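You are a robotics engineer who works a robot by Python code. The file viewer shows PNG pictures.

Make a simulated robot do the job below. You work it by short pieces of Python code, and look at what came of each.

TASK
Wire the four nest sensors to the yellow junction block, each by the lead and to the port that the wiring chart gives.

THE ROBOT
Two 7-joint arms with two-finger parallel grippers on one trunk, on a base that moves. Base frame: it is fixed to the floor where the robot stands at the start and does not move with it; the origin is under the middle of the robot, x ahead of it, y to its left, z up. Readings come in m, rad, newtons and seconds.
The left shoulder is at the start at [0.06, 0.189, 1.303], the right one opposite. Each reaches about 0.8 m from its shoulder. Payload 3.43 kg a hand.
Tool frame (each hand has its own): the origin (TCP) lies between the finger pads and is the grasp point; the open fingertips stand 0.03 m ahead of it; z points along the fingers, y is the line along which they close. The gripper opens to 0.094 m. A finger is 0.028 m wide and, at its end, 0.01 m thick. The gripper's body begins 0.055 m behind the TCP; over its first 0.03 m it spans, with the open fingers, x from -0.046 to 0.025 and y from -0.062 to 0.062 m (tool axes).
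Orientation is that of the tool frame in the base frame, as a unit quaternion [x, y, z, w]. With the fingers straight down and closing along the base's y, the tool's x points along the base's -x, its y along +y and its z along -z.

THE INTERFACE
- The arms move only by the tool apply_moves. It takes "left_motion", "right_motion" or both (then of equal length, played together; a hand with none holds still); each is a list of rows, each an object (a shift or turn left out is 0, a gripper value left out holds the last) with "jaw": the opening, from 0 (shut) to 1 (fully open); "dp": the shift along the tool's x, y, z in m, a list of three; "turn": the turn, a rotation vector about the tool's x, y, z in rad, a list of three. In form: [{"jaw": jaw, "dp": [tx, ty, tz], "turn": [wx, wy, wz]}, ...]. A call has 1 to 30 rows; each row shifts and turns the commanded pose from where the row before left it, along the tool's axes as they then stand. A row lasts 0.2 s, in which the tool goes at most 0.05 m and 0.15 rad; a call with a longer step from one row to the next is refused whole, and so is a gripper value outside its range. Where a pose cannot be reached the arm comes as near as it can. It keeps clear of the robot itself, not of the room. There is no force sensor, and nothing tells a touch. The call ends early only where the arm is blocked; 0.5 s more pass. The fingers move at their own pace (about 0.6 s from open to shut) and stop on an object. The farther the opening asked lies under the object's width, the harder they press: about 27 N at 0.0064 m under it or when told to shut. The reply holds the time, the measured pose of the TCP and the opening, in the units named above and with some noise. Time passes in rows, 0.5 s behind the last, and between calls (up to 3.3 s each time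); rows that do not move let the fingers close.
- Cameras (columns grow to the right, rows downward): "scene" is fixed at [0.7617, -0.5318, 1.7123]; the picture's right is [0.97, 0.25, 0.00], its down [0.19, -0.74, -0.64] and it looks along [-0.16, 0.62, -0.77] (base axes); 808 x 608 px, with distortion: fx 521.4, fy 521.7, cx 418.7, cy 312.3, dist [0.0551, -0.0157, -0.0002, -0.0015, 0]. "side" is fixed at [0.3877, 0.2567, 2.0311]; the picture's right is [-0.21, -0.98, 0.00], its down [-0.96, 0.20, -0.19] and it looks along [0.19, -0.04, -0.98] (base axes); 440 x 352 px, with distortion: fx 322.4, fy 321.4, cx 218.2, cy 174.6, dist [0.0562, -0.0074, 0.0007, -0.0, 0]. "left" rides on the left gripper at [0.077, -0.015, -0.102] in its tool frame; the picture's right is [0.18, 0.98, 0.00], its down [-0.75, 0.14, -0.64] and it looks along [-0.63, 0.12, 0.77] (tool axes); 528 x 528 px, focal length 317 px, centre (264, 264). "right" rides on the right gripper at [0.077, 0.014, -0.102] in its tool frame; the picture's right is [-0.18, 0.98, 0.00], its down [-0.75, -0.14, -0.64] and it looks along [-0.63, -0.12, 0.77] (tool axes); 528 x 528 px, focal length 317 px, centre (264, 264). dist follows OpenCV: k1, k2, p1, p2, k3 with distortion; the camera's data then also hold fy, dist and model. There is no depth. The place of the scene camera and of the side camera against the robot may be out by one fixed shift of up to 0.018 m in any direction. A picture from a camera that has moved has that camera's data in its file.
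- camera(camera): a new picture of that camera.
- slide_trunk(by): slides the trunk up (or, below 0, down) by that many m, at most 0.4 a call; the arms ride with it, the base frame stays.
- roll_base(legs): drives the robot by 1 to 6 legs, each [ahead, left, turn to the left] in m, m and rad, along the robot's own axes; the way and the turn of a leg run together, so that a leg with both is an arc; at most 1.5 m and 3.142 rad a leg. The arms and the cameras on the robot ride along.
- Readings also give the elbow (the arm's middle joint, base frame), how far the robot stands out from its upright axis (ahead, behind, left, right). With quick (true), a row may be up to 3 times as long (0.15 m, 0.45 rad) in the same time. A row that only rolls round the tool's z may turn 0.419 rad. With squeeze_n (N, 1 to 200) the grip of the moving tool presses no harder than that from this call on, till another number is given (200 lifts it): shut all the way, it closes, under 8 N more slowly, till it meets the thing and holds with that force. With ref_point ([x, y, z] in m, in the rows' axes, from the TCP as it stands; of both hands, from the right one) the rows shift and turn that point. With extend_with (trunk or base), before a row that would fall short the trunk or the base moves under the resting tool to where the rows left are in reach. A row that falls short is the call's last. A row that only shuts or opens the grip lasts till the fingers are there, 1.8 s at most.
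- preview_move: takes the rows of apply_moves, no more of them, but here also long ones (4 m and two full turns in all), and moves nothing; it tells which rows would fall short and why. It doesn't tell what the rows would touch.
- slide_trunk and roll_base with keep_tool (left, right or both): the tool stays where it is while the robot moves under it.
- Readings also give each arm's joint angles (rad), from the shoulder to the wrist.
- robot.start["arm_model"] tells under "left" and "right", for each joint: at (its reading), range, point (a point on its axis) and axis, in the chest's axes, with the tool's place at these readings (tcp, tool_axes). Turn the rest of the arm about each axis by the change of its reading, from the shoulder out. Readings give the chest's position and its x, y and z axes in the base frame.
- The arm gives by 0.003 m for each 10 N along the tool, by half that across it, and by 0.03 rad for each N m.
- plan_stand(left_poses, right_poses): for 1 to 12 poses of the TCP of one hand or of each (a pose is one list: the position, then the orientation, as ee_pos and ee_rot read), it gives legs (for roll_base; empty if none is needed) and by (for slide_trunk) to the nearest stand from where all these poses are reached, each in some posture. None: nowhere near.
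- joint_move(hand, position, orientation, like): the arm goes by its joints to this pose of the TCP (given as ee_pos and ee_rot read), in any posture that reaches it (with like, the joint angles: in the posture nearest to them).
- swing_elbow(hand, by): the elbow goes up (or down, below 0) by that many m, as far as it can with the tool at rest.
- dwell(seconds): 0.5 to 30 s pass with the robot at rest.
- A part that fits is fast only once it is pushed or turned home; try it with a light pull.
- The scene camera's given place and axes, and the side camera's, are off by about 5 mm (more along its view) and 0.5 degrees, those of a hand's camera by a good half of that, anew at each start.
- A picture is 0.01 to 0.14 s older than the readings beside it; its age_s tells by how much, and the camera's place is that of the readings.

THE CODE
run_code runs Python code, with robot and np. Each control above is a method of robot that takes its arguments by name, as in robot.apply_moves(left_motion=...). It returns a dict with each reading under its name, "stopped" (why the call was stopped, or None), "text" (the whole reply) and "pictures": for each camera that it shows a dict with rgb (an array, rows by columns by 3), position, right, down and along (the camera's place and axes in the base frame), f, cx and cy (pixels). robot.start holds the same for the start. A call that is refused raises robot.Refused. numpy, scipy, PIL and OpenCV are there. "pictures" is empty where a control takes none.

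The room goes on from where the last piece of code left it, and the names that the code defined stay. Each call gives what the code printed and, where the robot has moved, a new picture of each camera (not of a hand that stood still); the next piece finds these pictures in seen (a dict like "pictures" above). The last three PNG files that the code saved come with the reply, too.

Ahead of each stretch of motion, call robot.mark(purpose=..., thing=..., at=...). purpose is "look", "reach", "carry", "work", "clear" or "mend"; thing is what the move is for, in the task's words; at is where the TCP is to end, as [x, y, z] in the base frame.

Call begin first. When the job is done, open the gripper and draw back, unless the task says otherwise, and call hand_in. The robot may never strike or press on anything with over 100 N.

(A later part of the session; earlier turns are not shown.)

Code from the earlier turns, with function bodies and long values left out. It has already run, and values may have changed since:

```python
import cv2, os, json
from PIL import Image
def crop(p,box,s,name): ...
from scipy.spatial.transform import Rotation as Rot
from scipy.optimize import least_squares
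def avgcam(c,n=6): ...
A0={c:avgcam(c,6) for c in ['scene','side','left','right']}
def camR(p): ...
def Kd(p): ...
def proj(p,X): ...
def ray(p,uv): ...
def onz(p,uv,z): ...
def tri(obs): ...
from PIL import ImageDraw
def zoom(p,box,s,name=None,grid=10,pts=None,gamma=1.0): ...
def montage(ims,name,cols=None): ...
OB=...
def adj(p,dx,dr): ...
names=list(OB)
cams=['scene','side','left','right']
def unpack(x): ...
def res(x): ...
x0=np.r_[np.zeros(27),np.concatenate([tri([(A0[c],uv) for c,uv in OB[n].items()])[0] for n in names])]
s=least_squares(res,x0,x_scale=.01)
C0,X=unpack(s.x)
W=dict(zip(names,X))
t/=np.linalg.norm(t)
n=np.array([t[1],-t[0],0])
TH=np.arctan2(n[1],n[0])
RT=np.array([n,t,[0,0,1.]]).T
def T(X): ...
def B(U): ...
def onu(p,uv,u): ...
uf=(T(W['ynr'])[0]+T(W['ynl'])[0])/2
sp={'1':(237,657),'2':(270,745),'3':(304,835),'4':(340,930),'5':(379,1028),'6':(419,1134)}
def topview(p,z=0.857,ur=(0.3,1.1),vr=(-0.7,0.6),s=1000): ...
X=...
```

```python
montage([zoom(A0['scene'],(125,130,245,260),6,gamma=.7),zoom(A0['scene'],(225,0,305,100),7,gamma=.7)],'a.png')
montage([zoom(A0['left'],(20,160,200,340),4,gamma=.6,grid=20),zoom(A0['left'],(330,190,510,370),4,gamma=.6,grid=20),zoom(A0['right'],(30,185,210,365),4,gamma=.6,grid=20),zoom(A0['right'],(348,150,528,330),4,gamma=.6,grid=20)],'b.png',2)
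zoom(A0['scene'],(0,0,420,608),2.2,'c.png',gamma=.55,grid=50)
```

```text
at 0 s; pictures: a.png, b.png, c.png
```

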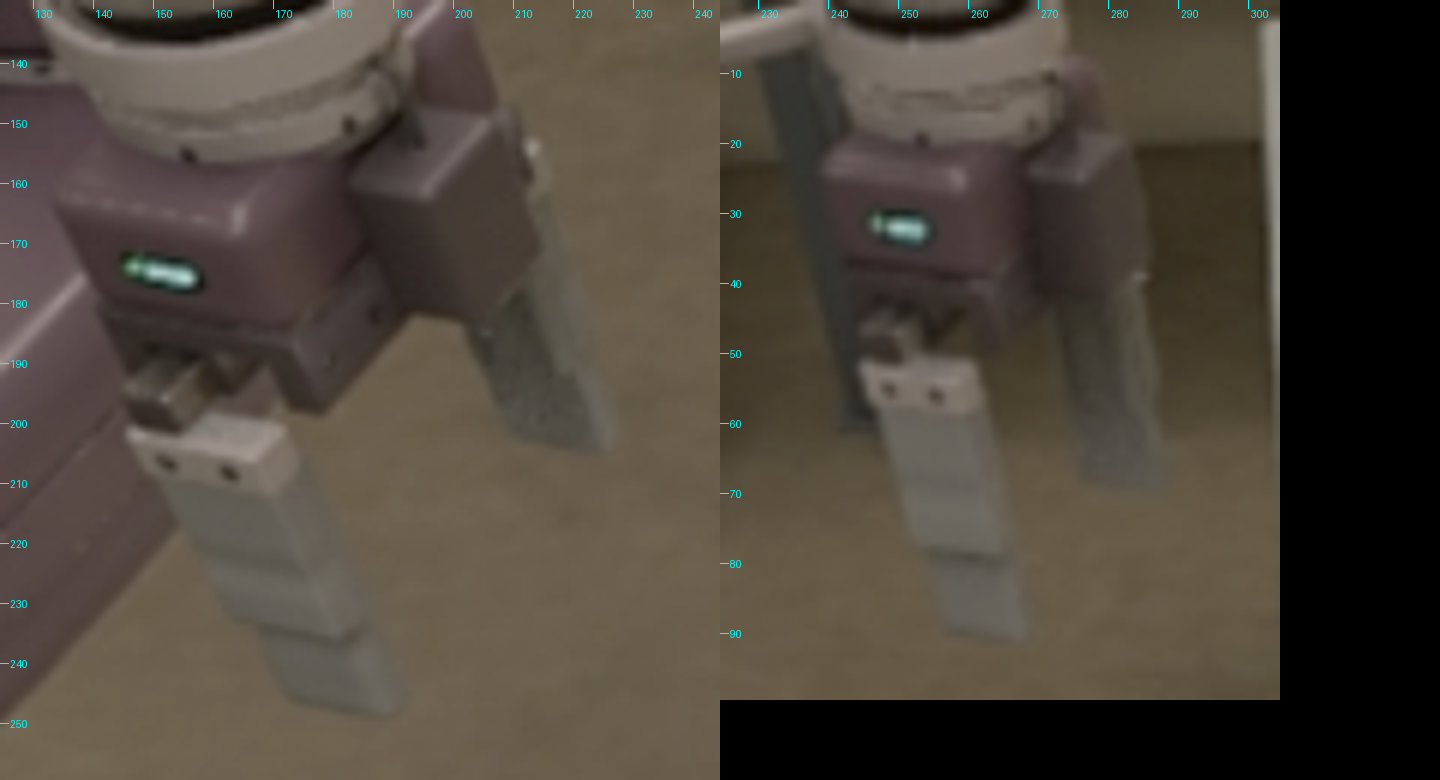

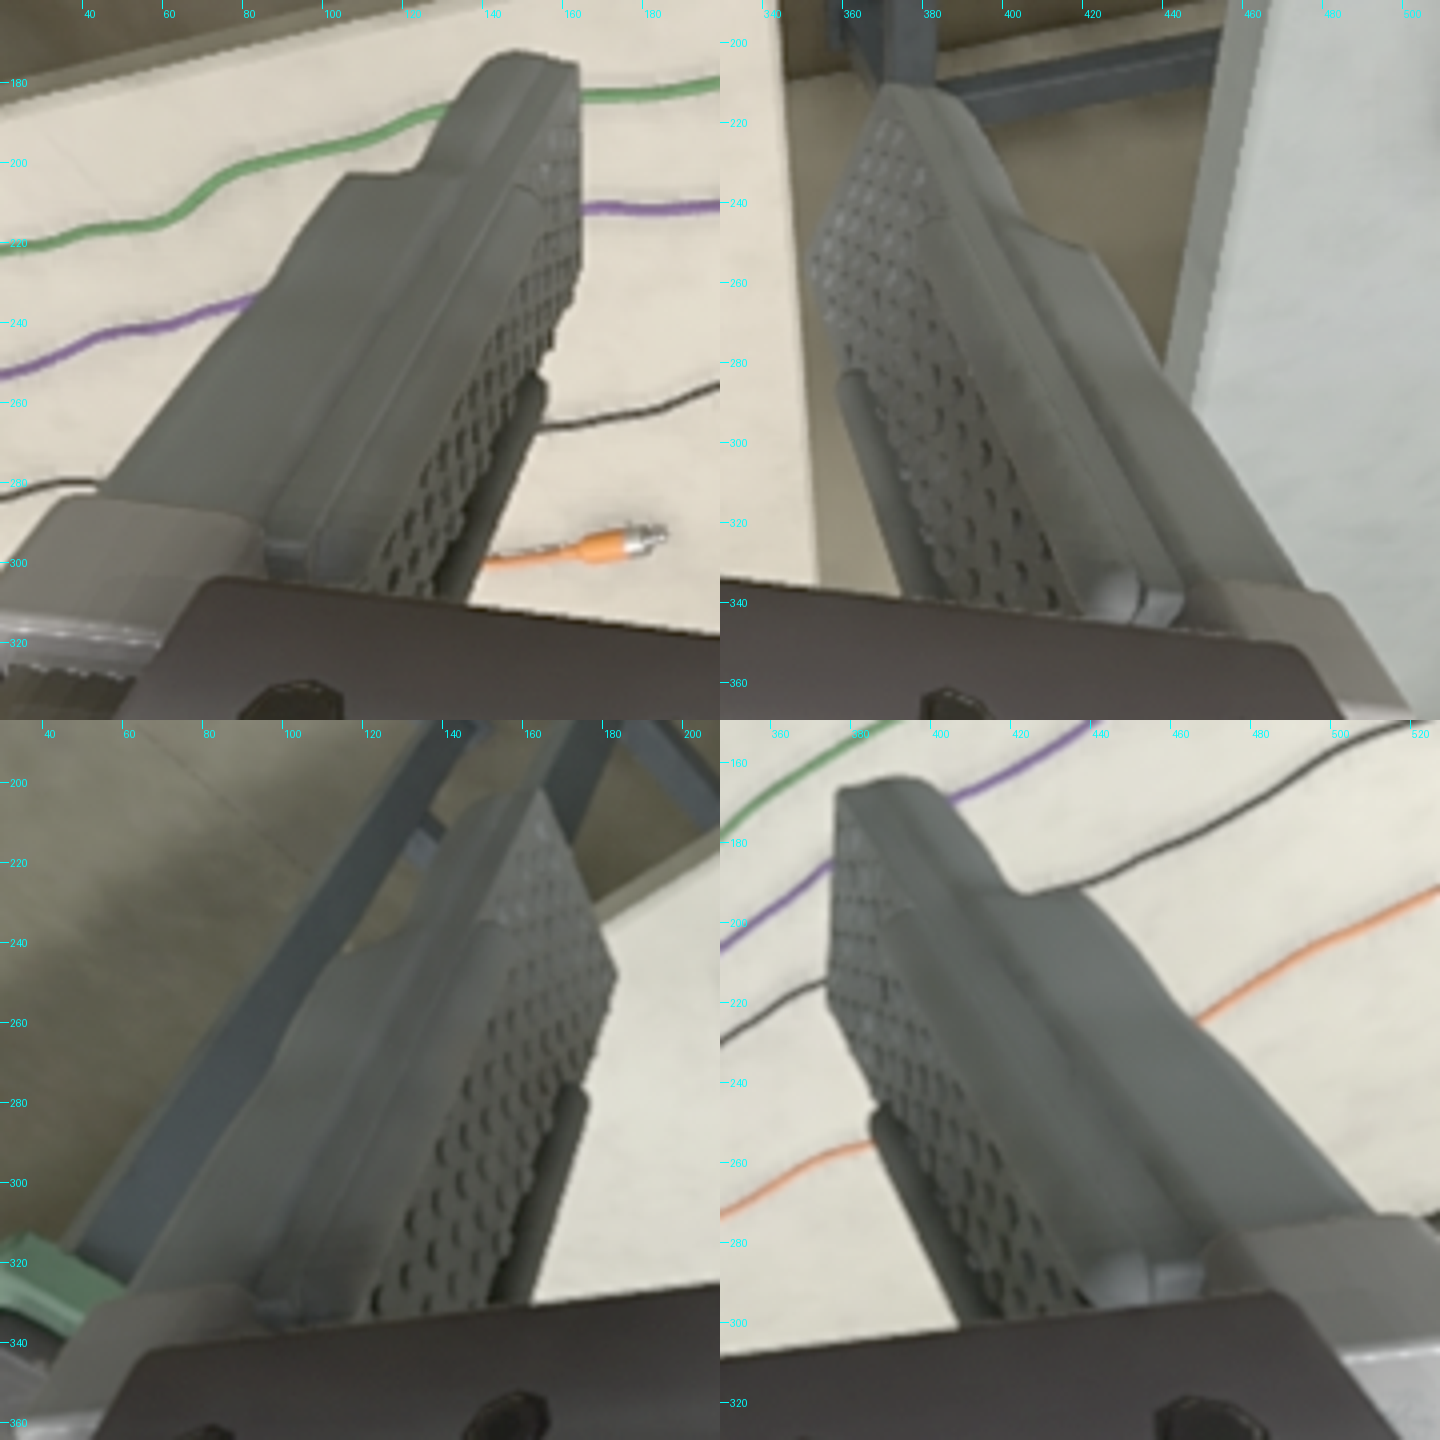

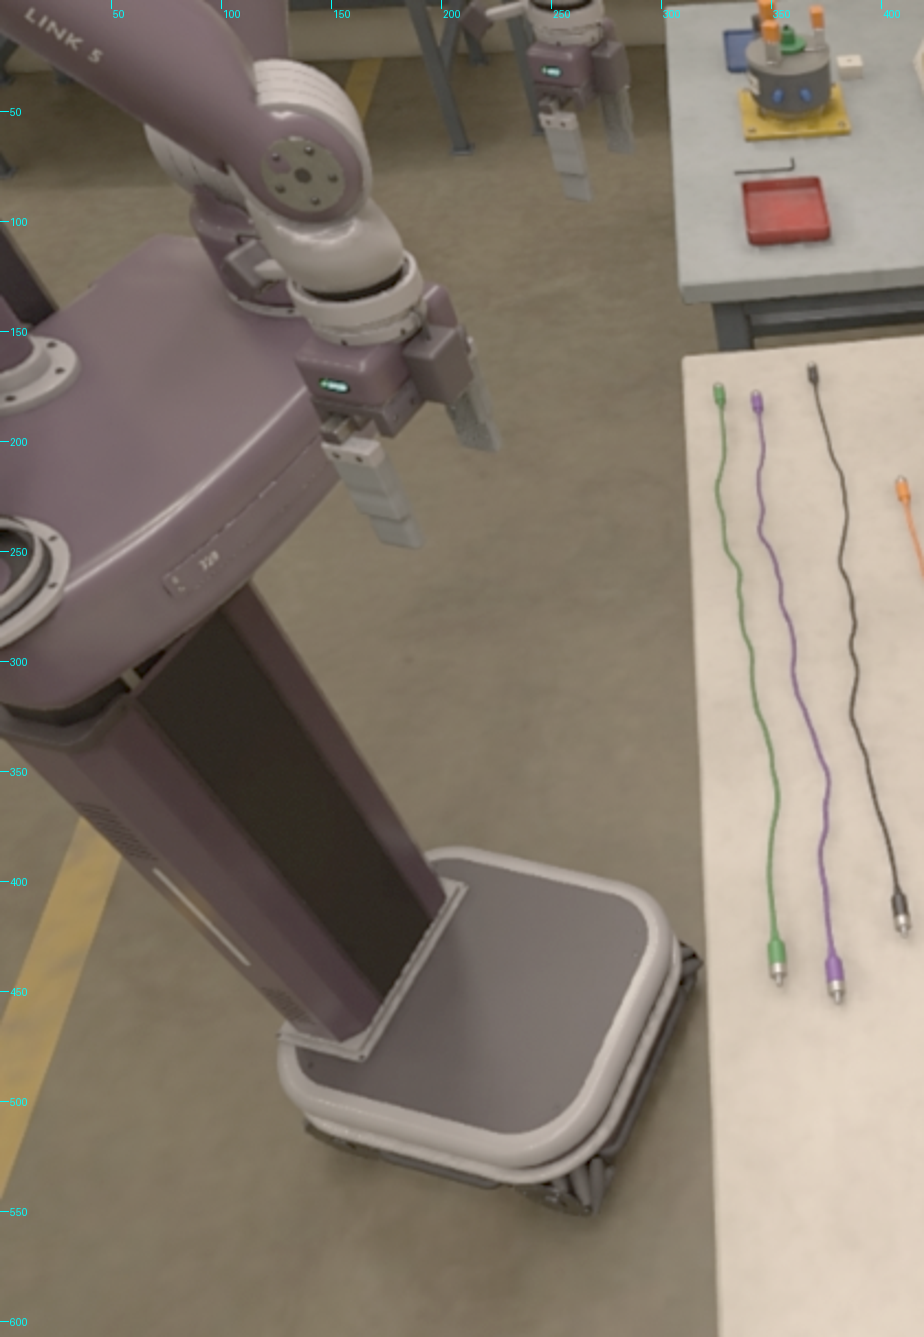

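```python
def Rtool(head,tilt=0,roll=0):
    # head: heading of plug direction (tool -x) in rail frame; tilt: fingers lean forward; roll about plug axis
    R0=np.diag([-1.,1,-1])
    return Rot.from_euler('z',TH+head).as_matrix()@Rot.from_euler('x',roll).as_matrix()@Rot.from_euler('y',-tilt).as_matrix()@R0
def pose(U,R): return list(map(float,B(U)))+list(map(float,Rot.from_matrix(R).as_quat()))
PL={k:T(W[k]) for k in names[:8]}
SV={'SEAT':.3139,'PIN':.1847,'CLAMP':-.3361,'STOP':-.4662}
for i in range(6): SV[str(i+1)]=-0.0760+(2.5-i)*0.0463
print(SV)
job=[('o','PIN','5'),('k','2','STOP'),('p','6','CLAMP'),('g','SEAT','3')]
def poses(tilt,which=job):
    L=[];R_=[]
    for c,a,b in which:
        for lst,side,sk,h in [(L,'L',a,np.pi/2),(R_,'R',b,-np.pi/2)]:
            R=Rtool(h,tilt); lst.append(pose(PL[c+side]-T(R[:,2])*.025,R))
            R=Rtool(0,tilt); lst.append(pose(np.array([.79,SV[sk],.897])-T(R[:,2])*.025,R))
    return L,R_
for tl in [0,10,15]:
    L,R_=poses(np.radians(tl)); r=robot.plan_stand(left_poses=L,right_poses=R_); print(tl,r['text'])
# robot outline
for uv in [(300,302),(352,298),(400,299),(255,312)]: print('side z1.2',onz(C0['side'],uv,1.2))
for uv in [(140,175),(100,218),(40,268),(75,108)]: print('chest top z1.2',onz(C0['scene'],uv,1.2))
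for z in [.25,.3,.35]: print(z,'column foot',onz(C0['scene'],(164,481),z),onz(C0['scene'],(212,402),z),onz(C0['scene'],(125,471),z))
print('base corners',onz(C0['scene'],(268,549),.03),onz(C0['scene'],(318,436),.03))
print('legs',T(onz(C0['left'],(278,58),0)),T(onz(C0['right'],(192,152),0)))
zoom(A0['side'],(200,220,440,352),5,'a.png',gamma=.6,grid=20)
zoom(A0['right'],(0,0,528,330),2.5,'b.png',gamma=.6,grid=50)
zoom(A0['left'],(0,0,528,330),2.5,'c.png',gamma=.6,grid=50)
```

```text
{'SEAT': 0.3139, 'PIN': 0.1847, 'CLAMP': -0.3361, 'STOP': -0.4662, '1': 0.03975000000000001, '2': -0.00655, '3': -0.052849999999999994, '4': -0.09915, '5': -0.14545, '6': -0.19175}
0 legs: [[0.3, 0.15, 0.0]]
by: -0.1
10 legs: [[0.3, 0.075, 0.0]]
by: -0.1
15 legs: [[0.3, 0.075, 0.0]]
by: -0.1
side z1.2 [0.1932 0.1024 1.2   ]
side z1.2 [ 0.1775 -0.0207  1.2   ]
side z1.2 [ 0.1537 -0.1297  1.2   ]
side z1.2 [0.1934 0.213  1.2   ]
chest top z1.2 [0.1452 0.0538 1.2   ]
chest top z1.2 [ 0.1502 -0.0546  1.2   ]
chest top z1.2 [ 0.1389 -0.1645  1.2   ]
chest top z1.2 [-0.0826  0.2045  1.2   ]
0.25 column foot [-0.0984 -0.1254  0.25  ] [-0.096   0.1376  0.25  ] [-0.222  -0.1249  0.25  ]
0.3 column foot [-0.069  -0.1393  0.3   ] [-0.0667  0.1148  0.3   ] [-0.1884 -0.1388  0.3   ]
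0.35 column foot [-0.0397 -0.1531  0.35  ] [-0.0374  0.0919  0.35  ] [-0.1548 -0.1526  0.35  ]
base corners [ 0.1914 -0.1774  0.03  ] [0.1989 0.2039 0.03  ]
legs [0.4184 0.4712 0.    ] [ 0.4304 -0.6077  0.    ]
at 0 s; pictures: scene, side, a.png, b.png, c.png
```

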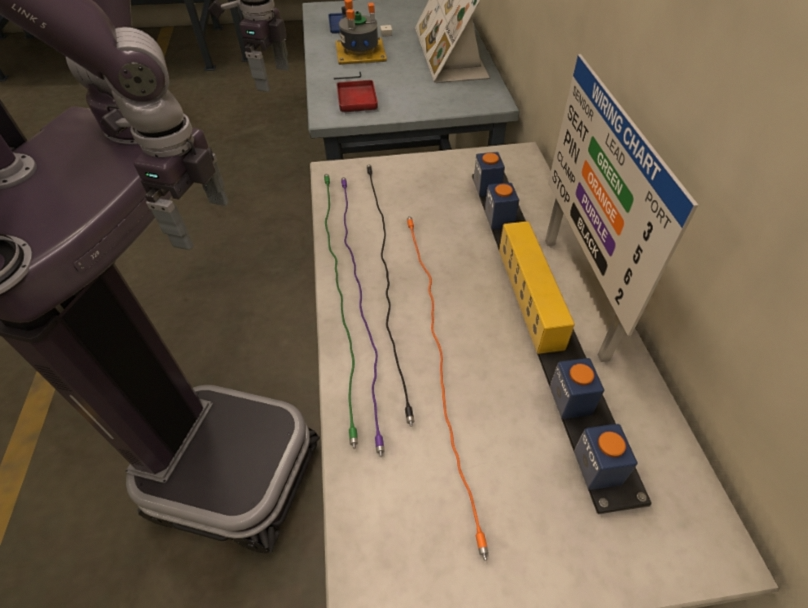

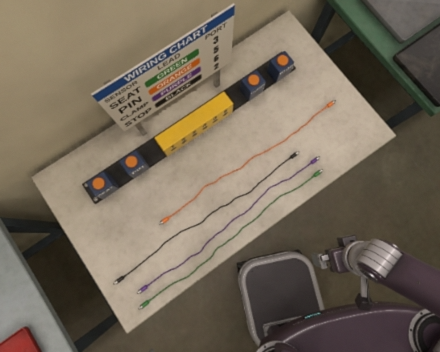

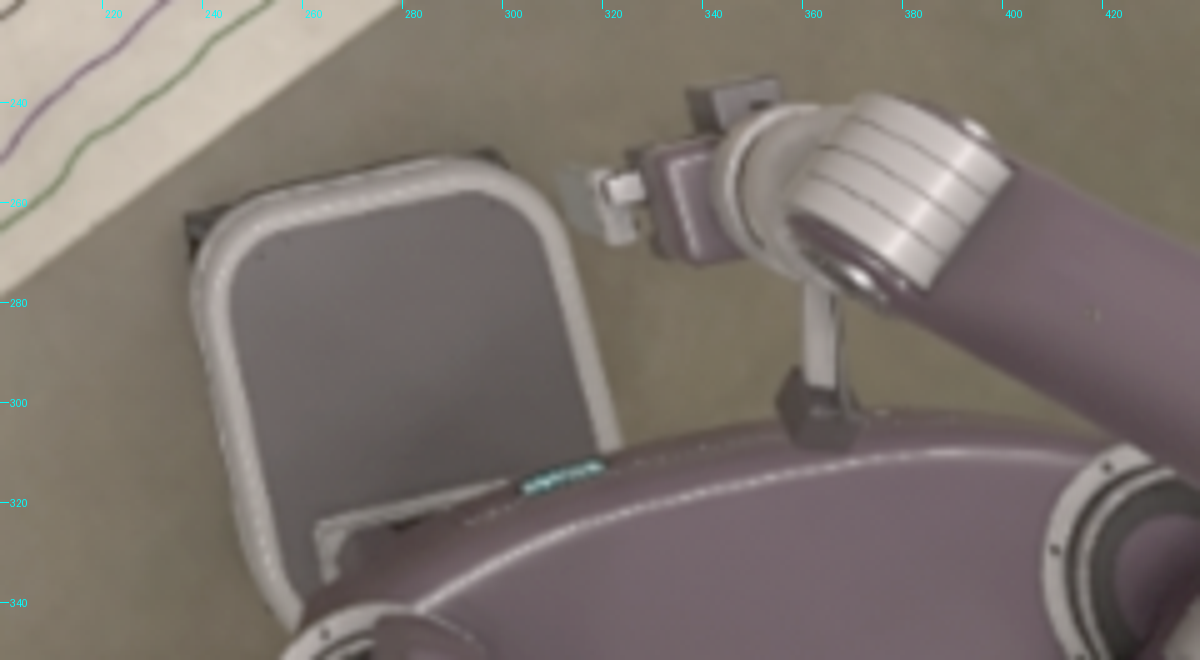

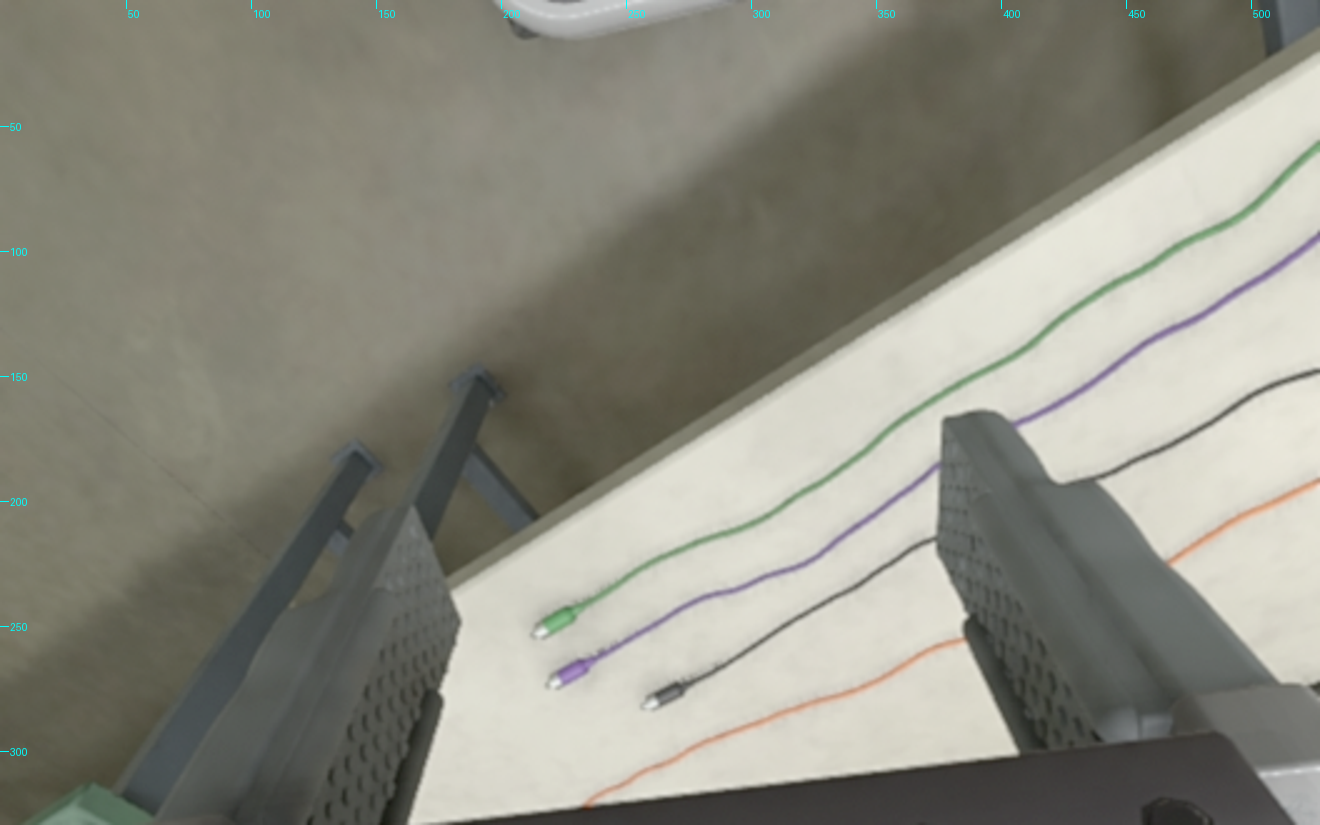

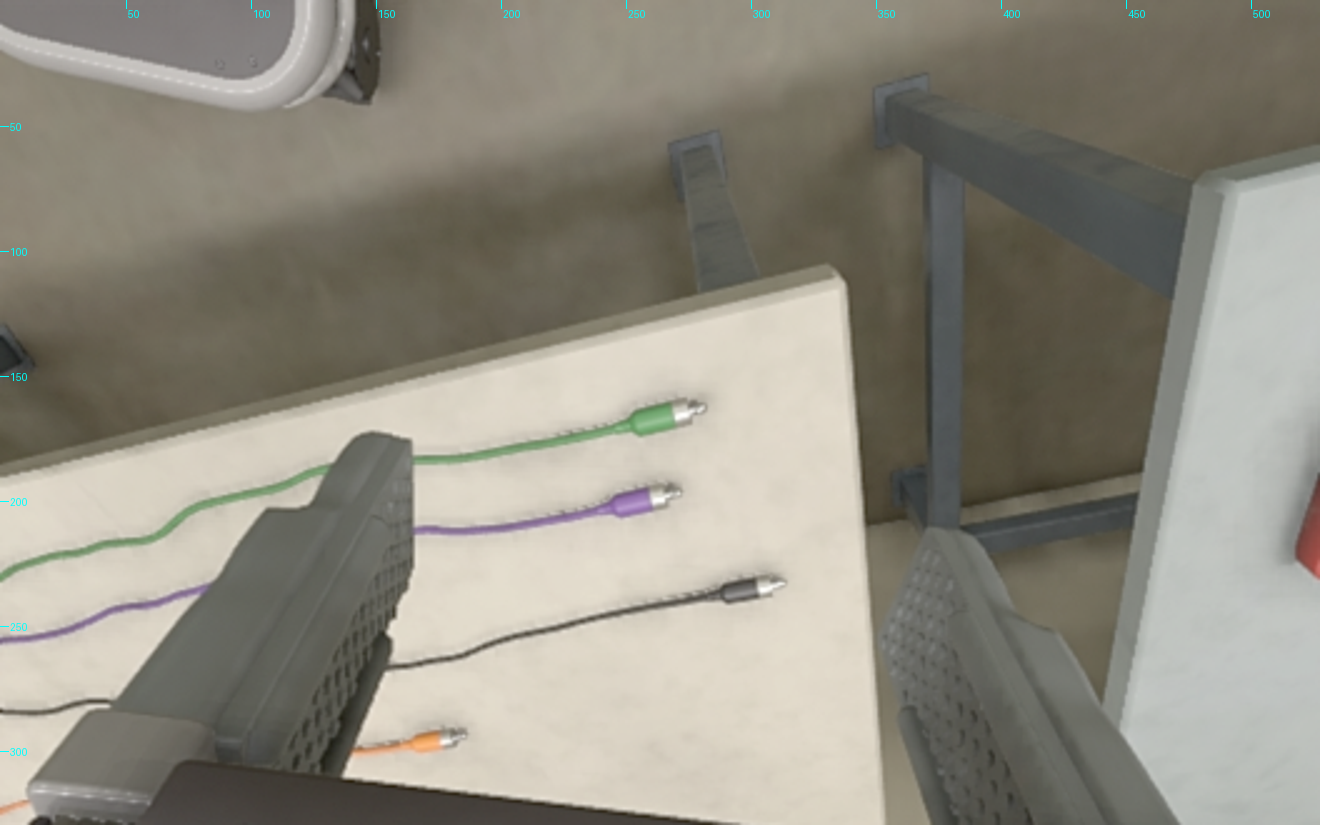

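```python
# chest outline (robot frame)
ang=np.linspace(-np.pi/2,0.0,12)
half=[(0.06+0.085*np.cos(a),-0.19+0.088*np.sin(a)) for a in np.linspace(-np.pi/2,-.15,10)]+[(0.165-0.6*y*y,y) for y in np.linspace(-.18,0,10)]
half=[(x,-.278) for x in np.linspace(-.15,.05,10)]+half
OUT=np.array(half+[(x,-y) for x,y in half[::-1]])
from matplotlib.path import Path
```

```text
Traceback (most recent call last):
  File "code8", line 7, in <module>
    from matplotlib.path import Path
ModuleNotFoundError: No module named 'matplotlib'
at 0 s; pictures: none, as the robot has not moved
```

```python
def clear(P):
    d=np.min(np.linalg.norm(OUT-P,axis=1))
    ins=cv2.pointPolygonTest(OUT.astype(np.float32),(float(P[0]),float(P[1])),False)>0
    return -d if ins else d
def margins(st,which,tilt=0):
    u,v,h=st; Rm=np.array([[np.cos(h),-np.sin(h)],[np.sin(h),np.cos(h)]]); out={}
    rmax=0.322+0.277*np.sin(0.96+tilt)
    for c,a,b in which:
        for side,sk,sg in [('L',a,1),('R',b,-1)]:
            sh=np.array([.06,.189*sg])
            P=(PL[c+side][:2]-np.array([0,sg*(.006+.23*np.sin(tilt))])-[u,v])@Rm
            out[c+side+'_chest']=clear(P)-.065
            out[c+side+'_reach']=rmax-np.linalg.norm(P-sh)
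            P=(np.array([.792-.23*np.sin(tilt),SV[sk]])-[u,v])@Rm
            out[sk+'_reach']=rmax-np.linalg.norm(P-sh)
    return out
from scipy.optimize import differential_evolution as de
for tl in [0,5,10]:
  for nm,which in [('all',job),('o,k',job[:2]),('p,g',job[2:]),('o,k,p',job[:3]),('p',job[2:3]),('g',job[3:])]:
    r=de(lambda s:-min(margins(s,which,np.radians(tl)).values()),[(0.1,0.36),(-.3,.2),(-.6,.5)],seed=0,tol=1e-3,maxiter=40,popsize=10)
    m=margins(r.x,which,np.radians(tl))
    print(tl,nm,r.x,round(-r.fun,3),[k for k in m if m[k]<-r.fun+.005])
```

```text
0 all [ 0.3426  0.0276 -0.2211] 0.025 ['oL_chest', 'STOP_reach', '6_reach', 'gR_chest']
0 o,k [ 0.263  -0.119   0.0358] 0.06 ['PIN_reach', '5_reach', 'kR_chest', 'STOP_reach']
0 p,g [ 0.3297  0.0256 -0.3719] 0.046 ['pL_chest', '6_reach', 'CLAMP_reach', 'gL_chest', 'gR_chest']
0 o,k,p [ 0.3339 -0.0087 -0.1978] 0.041 ['oL_chest', 'STOP_reach', '6_reach', 'pR_chest']
0 p [ 0.3381  0.0015 -0.3512] 0.066 ['pL_chest', '6_reach', 'pR_chest', 'CLAMP_reach']
0 g [0.2545 0.0369 0.007 ] 0.062 ['gL_chest', 'SEAT_reach', 'gR_chest', '3_reach']
5 all [ 0.3079  0.0277 -0.2156] 0.026 ['STOP_reach', 'pL_chest', '6_reach', 'gR_chest']
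5 o,k [ 0.2448 -0.1191  0.0359] 0.074 ['PIN_reach', '5_reach', 'kR_chest', 'STOP_reach']
5 p,g [ 0.2914  0.0167 -0.3508] 0.049 ['pL_chest', '6_reach', 'CLAMP_reach', 'gR_chest']
5 o,k,p [ 0.2466 -0.1109 -0.1222] 0.047 ['5_reach', 'STOP_reach', '6_reach', 'pR_chest']
5 p [ 0.3066 -0.0114 -0.3564] 0.07 ['pL_chest', 'pR_chest', 'CLAMP_reach']
5 g [0.2241 0.0353 0.0058] 0.065 ['gL_chest', 'SEAT_reach', 'gR_chest', '3_reach']
10 all [ 0.2218 -0.0638 -0.1443] 0.034 ['STOP_reach', '6_reach', 'gR_chest', '3_reach']
10 o,k [ 0.2277 -0.1189  0.0374] 0.088 ['PIN_reach', '5_reach', 'kR_chest', 'STOP_reach']
10 p,g [ 0.2731  0.0007 -0.4051] 0.054 ['pL_chest', 'CLAMP_reach', 'gL_chest', 'gR_chest', '3_reach']
10 o,k,p [ 0.2282 -0.11   -0.1225] 0.06 ['5_reach', 'STOP_reach', '6_reach', 'pR_chest']
10 p [ 0.2744 -0.029  -0.3348] 0.078 ['pL_chest', 'pR_chest', 'CLAMP_reach']
10 g [0.1984 0.0336 0.0061] 0.07 ['gL_chest', 'SEAT_reach', 'gR_chest', '3_reach']
at 0 s; pictures: none, as the robot has not moved
```

```python
rs=[robot.camera(camera='left') for i in range(8)]
print(rs[0].keys()); print(rs[0]['text'])
for r in rs: print(r.get('left_ee_pos'),r.get('left_ee_rot'),r.get('left_grip_width'),r['pictures']['left']['position'],r['pictures']['left']['along'],r.get('robot x, y, heading'))
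```

```text
dict_keys(['stopped', 'text', 'taken', 'pictures'])
taken
None None None [0.0578 0.5241 1.2531] [ 0.6308  0.1184 -0.7668] None
None None None [0.0578 0.5241 1.2531] [ 0.6308  0.1184 -0.7668] None
None None None [0.0578 0.5241 1.2531] [ 0.6308  0.1184 -0.7668] None
None None None [0.0578 0.5241 1.2531] [ 0.6308  0.1184 -0.7668] None
None None None [0.0578 0.5241 1.2531] [ 0.6308  0.1184 -0.7668] None
None None None [0.0578 0.5241 1.2531] [ 0.6308  0.1184 -0.7668] None
None None None [0.0578 0.5241 1.2531] [ 0.6308  0.1184 -0.7668] None
None None None [0.0578 0.5241 1.2531] [ 0.6308  0.1184 -0.7668] None
at 0 s; pictures: none, as the robot has not moved
```

```python
def orth(M):
    U,S,V=np.linalg.svd(M); return U@V
MOUNT={}
for h,sg in [('left',1),('right',-1)]:
    r_=np.array([.1849*sg,.9827,0]); a_=np.array([-.6305,.1185*sg,.7671]); d_=np.cross(a_,r_)
    MOUNT[h]=(np.array([.077,-.015 if sg>0 else .0142,-.1016]),orth(np.array([r_,d_,a_]).T))
def toolpose(p,h):
    pm,Rm=MOUNT[h]; R=camR(p).T@Rm.T
    return np.array(p['position'])-R@pm,R
def now(h):
    return toolpose(robot.camera(camera=h)['pictures'][h],h)
def desc(P,R):
    Rr=RT.T@R@np.diag([-1.,1,-1]); e=Rot.from_matrix(Rr).as_euler('ZYX',degrees=True)
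    return 'uvz %s head %.2f tilt %.2f roll %.2f'%(T(P),e[0],-e[1],e[2])
LOG=[]
def report(r):
    print('stopped:',r['stopped'],'t',r['time_s'],'base',r['robot x, y, heading'],'trunk',r['trunk travel left (down, up)'])
    for h in ['left','right']:
        P,R=now(h); LOG.append((h,P,R,np.array(r[h+'_ee_pos']),Rot.from_quat(r[h+'_ee_rot']).as_matrix()))
        print(h,desc(P,R),'read',T(r[h+'_ee_pos']),'grip',r[h+'_grip_width'],'q',r[h+'_joint angles'])
def arcleg(U,head,cur):
    x,y,a=cur; D=B([U[0],U[1],0])[:2]-[x,y]; th=TH+head-a
    D=np.array([[np.cos(a),np.sin(a)],[-np.sin(a),np.cos(a)]])@D
    if abs(th)>1e-4:
        V=np.array([[np.sin(th),-(1-np.cos(th))],[1-np.cos(th),np.sin(th)]])/th; D=np.linalg.solve(V,D)
    return [float(D[0]),float(D[1]),float(th)]
leg=arcleg((.262,-.12),0,(0,0,0)); print(leg)
robot.mark(purpose='reach',thing='orange lead',at=[float(v) for v in W['oL']+[0,0,.025]])
r=robot.roll_base(legs=[leg]); print(r['text']); report(r); print(T(list(r['robot x, y, heading'][:2])+[0]))
```

```text
[0.28277780027597604, -0.06507313384987223, 0.4066320255394872]
time_s: 2.5
left_ee_pos: [0.2096, 0.541, 1.1522]
left_ee_rot: [-0.192, 0.981, -0.001, 0.0]
left_grip_width: 0.094
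left_joint angles: [1.358, 0.26, 0.431, 1.817, 0.0, 0.635, -1.358]
left_elbow: [0.2419, 0.3548, 1.5561]
right_ee_pos: [0.5578, 0.0854, 1.2133]
right_ee_rot: [-0.193, 0.981, -0.001, 0.0]
right_grip_width: 0.094
right_joint angles: [-0.653, 0.091, 0.148, 2.217, 0.0, 0.684, 0.654]
right_elbow: [0.4607, -0.0892, 1.6087]
trunk travel left (down, up): [-0.875, 0.115]
robot x, y, heading: [0.2883, -0.0064, 0.386]
stands out: [0.342, 0.254, 0.601, 0.279]
chest position: [0.2885, -0.0069, 1.3026]
chest axes: [[0.9254, 0.3789, -0.001], [-0.3789, 0.9254, -0.0011], [0.0005, 0.0014, 1.0]]
stopped: None t 2.5 base [0.2883, -0.0064, 0.386] trunk [-0.875, 0.115]
left uvz [0.4057 0.4129 1.1532] head -1.13 tilt -0.10 roll -0.15 read [0.4065 0.414  1.1522] grip 0.094 q [1.358, 0.26, 0.431, 1.817, 0.0, 0.635, -1.358]
right uvz [ 0.5467 -0.1433  1.2142] head -0.97 tilt -0.06 roll -0.02 read [ 0.5461 -0.1422  1.2133] grip 0.094 q [-0.653, 0.091, 0.148, 2.217, 0.0, 0.684, 0.654]
[ 0.2623 -0.1199  0.    ]
at 2 s; pictures: scene, right, left, side
```

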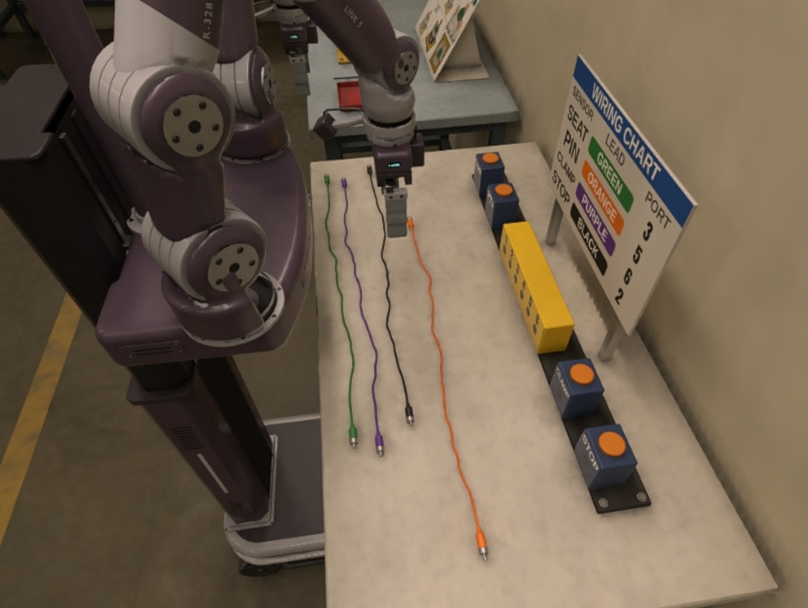

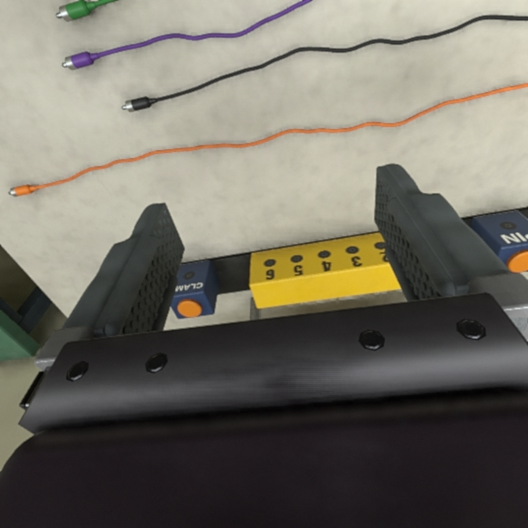

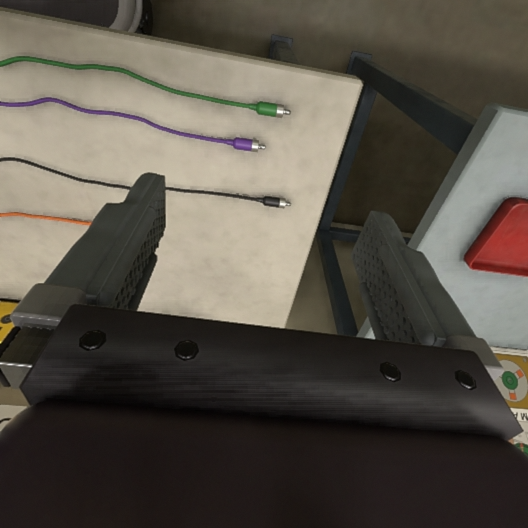

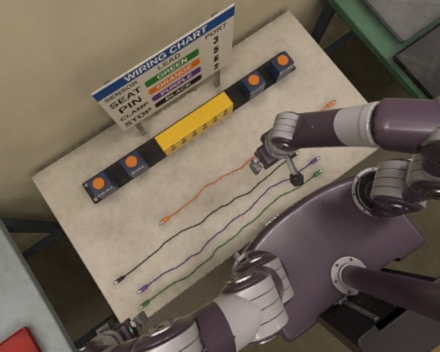

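```python
A1={c:avgcam(c,4) for c in ['left','right']}
zoom(A1['right'],(165,225,395,325),6,'a.png')
montage([zoom(A1['right'],(45,0,165,120),6),zoom(A1['right'],(0,165,60,215),10),zoom(A1['right'],(478,205,528,280),9,gamma=.8)],'b.png')
zoom(A1['left'],(215,90,305,220),9,'c.png')
```

```text
at 2 s; pictures: a.png, c.png
```

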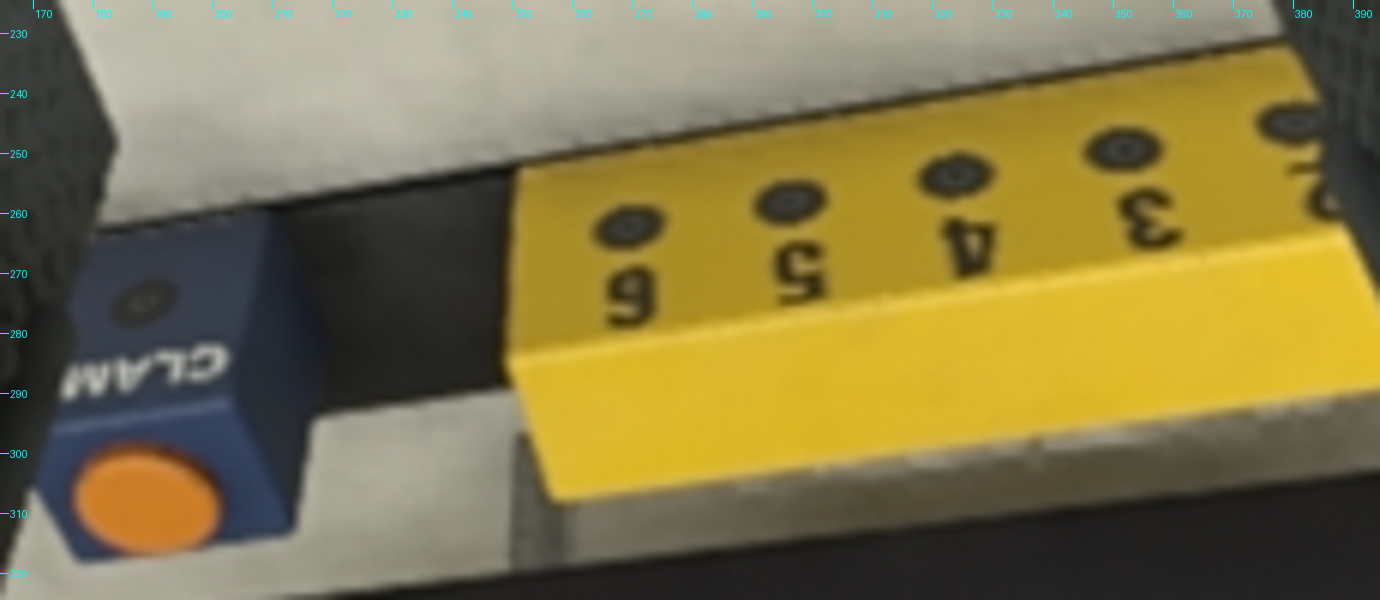

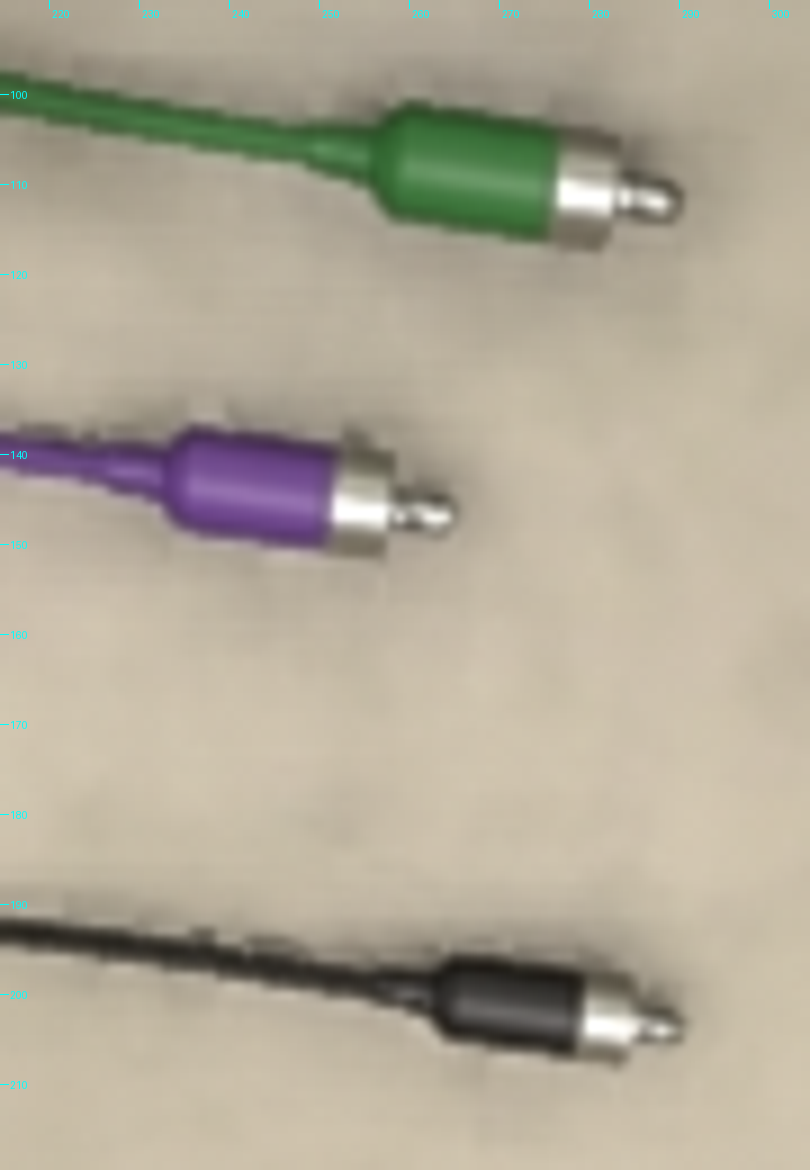

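View /workdir/runs/start0/b.png

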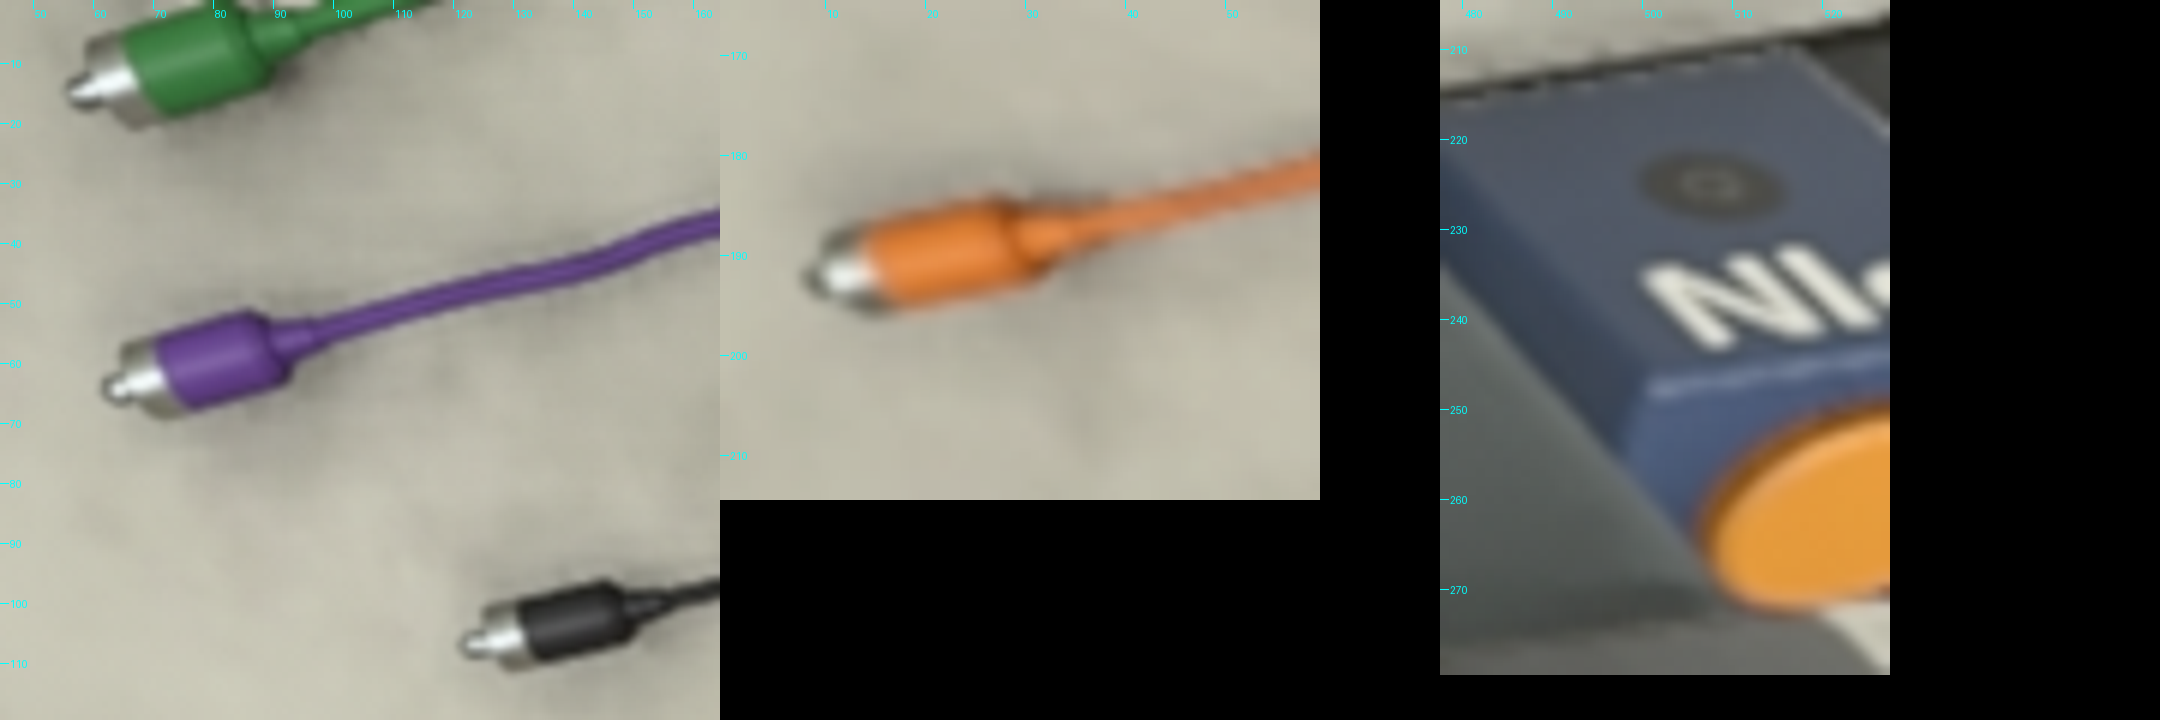

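```python
# general bundle adjustment. PICS: id -> (camera name, picture); OBS: list of (pic id, point name, uv, sigma)
PICS={'sc':('scene',A0['scene']),'si':('side',A0['side']),'L0':('left',A0['left']),'R0':('right',A0['right']),'L1':('left',A1['left']),'R1':('right',A1['right'])}
OBS=[]
for nme,o in OB.items():
    for c,uv in o.items(): OBS.append(({'scene':'sc','side':'si','left':'L0','right':'R0'}[c],nme,uv,.5))
for k,(a,b) in sp.items(): OBS.append(('sc','s'+k,(465+a/6-.5,140+b/6-.5),.5))
OBS+=[('sc','sCLAMP',(530+202/7-.5,330+435/7-.5),.6),('sc','sSTOP',(530+388/7-.5,330+918/7-.5),.6)]
for nme,uv in dict(s6=(269.3,262.3),s5=(296.2,258.2),s4=(323.8,253.7),s3=(351.7,249.3),sCLAMP=(188.2,274.8),sPIN=(507.6,225.1)).items(): OBS.append(('R1',nme,uv,.3))
for nme,uv in dict(bCLAMP=(189,308.3),ynr=(249,284.2),yfr=(257,308.2),pR=(81.5,59.5),kR=(140.5,103),oR=(23,189.7)).items(): OBS.append(('R1',nme,uv,.6))
for nme,uv in dict(gL=(266.3,108.7),pL=(242.3,143.8),kL=(270.9,201.2)).items(): OBS.append(('L1',nme,uv,.5))
FING={'left':[((1,-1),(164,175.3)),((-1,-1),(164.5,226)),((1,1),(369.5,210.5)),((-1,1),(351.7,254))],
      'right':[((1,-1),(164.5,201)),((-1,-1),(183.5,247)),((1,1),(376.3,166.3)),((-1,1),(373.8,217.5))]}
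def camfrom(P,R,h,m):
    pm,Rm=MOUNT[h]; Rc=R@Rot.from_rotvec(m[3:]).as_matrix()@Rm
    return dict(position=P+R@(pm+m[:3]),right=Rc[:,0],down=Rc[:,1],along=Rc[:,2],f=316.9,cx=263.5,cy=263.5)
FREE=['gR','pR','kR','oR','gL','pL','kL','oL','ynr','yfr','ynl','yfl']
def model(x):
    d={}
    d['shift']=x[0:3]; d['scene']=x[3:9]; d['side']=x[9:15]; d['left']=x[15:21]; d['right']=x[21:27]
    uf,yaw,zs,vc,pit,sA,sB,ub,zb,zp,fw,fz=x[27:39]
    pts={}
    def rp(u,v,z): return B(np.array([u-yaw*(v+.076),v+yaw*(u-.808),z]))
    for i in range(6): pts['s%d'%(i+1)]=rp(uf,vc+(2.5-i)*pit,zs)
    for k,o in [('SEAT',sB),('PIN',sA),('CLAMP',-sA),('STOP',-sB)]:
        pts['s'+k]=rp(uf,vc+o,zs); pts['b'+k]=rp(ub,vc+o,zb)
    for i,k in enumerate(FREE): pts[k]=x[39+3*i:42+3*i]
    d['pts']=pts; d['zp']=zp; d['fw']=fw; d['fz']=fz
    return d
def calcam(d,c,p):
    if c in ('scene','side'): return adj(p,d['shift']+d[c][:3],d[c][3:])
    P,R=toolpose(p,c); q=camfrom(P,R,c,d[c]); q['rgb']=p['rgb']; return q
def res2(x,show=False):
    d=model(x); r=list(d['shift']/.009)
    for c,s in [('scene',1),('side',1),('left',.55),('right',.55)]: r+=list(d[c][:3]/(.004*s))+list(d[c][3:]/(.006*s))
    CC={k:calcam(d,c,p) for k,(c,p) in PICS.items()}
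    for k,nm,uv,sg in OBS:
        e=proj(CC[k],d['pts'][nm])-uv; r+=list(e/sg)
        if show and np.abs(e).max()>1.5*sg: print(k,nm,e)
    for k in FREE[:8]: r.append((d['pts'][k][2]-d['zp'])/.0004)
    for h in FING:
        q=camfrom(np.zeros(3),np.eye(3),h,d[h])
        for (a,b),uv in FING[h]:
            e=proj(q,[a*d['fw']/2,b*.047,d['fz']])-uv; r+=list(e/1.0)
            if show: print(h,a,b,e)
    r.append((d['fz']-.03)/.001)
    return np.array(r)
XB=np.r_[np.zeros(27),[.808,0,.897,-.076,.046,.26,.39,.8365,.953,.86,.026,.03],np.concatenate([W[k] for k in FREE])]
def solveBA(show=True):
    global XB,D
    s=least_squares(res2,XB,x_scale=.01,loss='soft_l1',f_scale=2); XB=s.x; D=model(XB); res2(XB,show)
    sd=np.sqrt(np.diag(np.linalg.inv(s.jac.T@s.jac)))
    print('cost',s.cost,len(s.fun))
    for k in ['shift','scene','side','left','right']: print(k,D[k])
    print('sd mounts',sd[15:27])
    print('uf,yaw,zs,vc,pit,sA,sB,ub,zb,zp,fw,fz\n',XB[27:39],'\n',sd[27:39])
    for k in FREE: print(k,T(D['pts'][k]))
solveBA()
```

```text
left 1 -1 [-0.1765  0.2195]
left -1 -1 [ 0.0567 -0.326 ]
left 1 1 [0.6751 0.0156]
left -1 1 [-1.4514 -0.3056]
right 1 -1 [0.1296 0.735 ]
right -1 -1 [ 0.442  -0.3631]
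right 1 1 [-0.4113 -0.4789]
right -1 1 [-0.1851  0.4712]
cost 17.93903548868195 176
shift [-0.0011  0.0012 -0.0022]
scene [ 0.0014 -0.0025  0.0001 -0.0006  0.0005  0.0054]
side [-0.0016  0.0027 -0.0005  0.0017 -0.0009  0.0014]
left [ 0.0011 -0.0011  0.0021 -0.0032  0.0006  0.0003]
right [-0.0026 -0.0036  0.0018  0.0024  0.0025 -0.0033]
sd mounts [0.0005 0.0005 0.0011 0.0027 0.0024 0.0023 0.0005 0.0004 0.0011 0.0018 0.0024 0.0022]
uf,yaw,zs,vc,pit,sA,sB,ub,zb,zp,fw,fz
 [ 0.8122  0.0032  0.8956 -0.0758  0.0463  0.2618  0.393   0.842   0.9487  0.8554  0.0259  0.0292] 
 [0.0012 0.0021 0.0018 0.001  0.0002 0.0008 0.0011 0.0014 0.0019 0.0016 0.0004 0.001 ]
gR [ 0.4379 -0.3408  0.8554]
pR [ 0.4829 -0.3631  0.8554]
kR [ 0.5428 -0.3136  0.8555]
oR [ 0.6232 -0.552   0.8553]
gL [0.4228 0.4183 0.8553]
pL [0.4674 0.3961 0.8553]
kL [0.5397 0.4455 0.8553]
oL [0.6199 0.2081 0.8554]
ynr [ 0.8141 -0.2264  0.9409]
yfr [ 0.8716 -0.2254  0.9415]
ynl [0.8124 0.0739 0.9404]
yfl [0.8704 0.0731 0.9423]
at 2 s; pictures: none, as the robot has not moved
```

```python
from scipy.spatial.transform import Slerp
from scipy.interpolate import PchipInterpolator, CubicSpline
JAW={'left':1.,'right':1.}
def dense(P0,R0,wps,N=400):
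    Ps=np.array([P0]+[w[0] for w in wps]); Rs=[R0]+[w[1] for w in wps]
    rv=np.array([Rot.from_matrix(R@R0.T).as_rotvec() for R in Rs])
    seg=np.array([max(np.linalg.norm(Ps[i+1]-Ps[i])/.05,np.linalg.norm(rv[i+1]-rv[i])/.15,1e-3) for i in range(len(wps))])
    s=np.r_[0,np.cumsum(seg)]; ss=np.linspace(0,s[-1],N)
    Y=np.c_[Ps@RT,rv]; Yd=PchipInterpolator(s,Y)(ss)
    Yd[:,:3]=Yd[:,:3]@RT.T
    return Yd
def mkrows(P0,R0,wps,n=None,jaw=None,jaw0=None,vmax=.045,wmax=.14,jawspan=(0,1)):
    Y=dense(P0,R0,wps); dY=np.diff(Y,axis=0)
    c=np.r_[0,np.cumsum(np.maximum(np.linalg.norm(dY[:,:3],axis=1)/vmax,np.linalg.norm(dY[:,3:],axis=1)/wmax)+1e-9)]
    def prof(n):
        w=np.minimum(1,np.minimum((np.arange(n)+.7)/2.,(n-np.arange(n)-.4)/2.5)); return w
    if n is None:
        n=1
        while prof(n).sum()/prof(n).max()<c[-1] or prof(n).sum()<c[-1]*.999: n+=1
        return n
    f=np.r_[0,np.cumsum(prof(n))]; f=f/f[-1]*c[-1]
    Z=np.array([np.interp(f,c,Y[:,j]) for j in range(6)]).T
    rows=[];P=P0;R=R0
    for k in range(1,n+1):
        Pn=Z[k,:3];Rn=Rot.from_rotvec(Z[k,3:]).as_matrix()@R0
        row={'dp':[float(v) for v in R.T@(Pn-P)],'turn':[float(v) for v in Rot.from_matrix(R.T@Rn).as_rotvec()]}
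        if jaw is not None:
            a=np.clip((k/n-jawspan[0])/(jawspan[1]-jawspan[0]),0,1); row['jaw']=float(jaw0+(jaw-jaw0)*a)
        rows.append(row);P=Pn;R=Rn
    return rows
def plan(paths,jaw={},vmax=.045,wmax=.14,jawspan=(0,1),start={}):
    st={h:start.get(h) or now(h) for h in paths}
    paths={h:[(B(U),R) for U,R in w] for h,w in paths.items()}
    n=max(mkrows(*st[h],paths[h],vmax=vmax,wmax=wmax) for h in paths)
    return {h+'_motion':mkrows(*st[h],paths[h],n,jaw.get(h),JAW[h],vmax,wmax,jawspan) for h in paths}
def go(m,**kw):
    r=robot.apply_moves(**m,**kw)
    for k,rows in m.items():
        for row in rows:
            if 'jaw' in row: JAW[k.split('_')[0]]=row['jaw']
    report(r); return r
H90=np.pi/2
pl={k:T(D['pts'][k]) for k in FREE[:8]}
m=plan({'left':[(pl['oL']+[0,-.003,.025+.05],Rtool(H90))],'right':[(pl['oR']+[0,.003,.025+.05],Rtool(-H90))]},jaw={'left':.4,'right':.4})
print(len(m['left_motion'])); pv=robot.preview_move(**m); print(pv['text'])
```

```text
14
every row is in reach
at 2 s; pictures: scene, side
```

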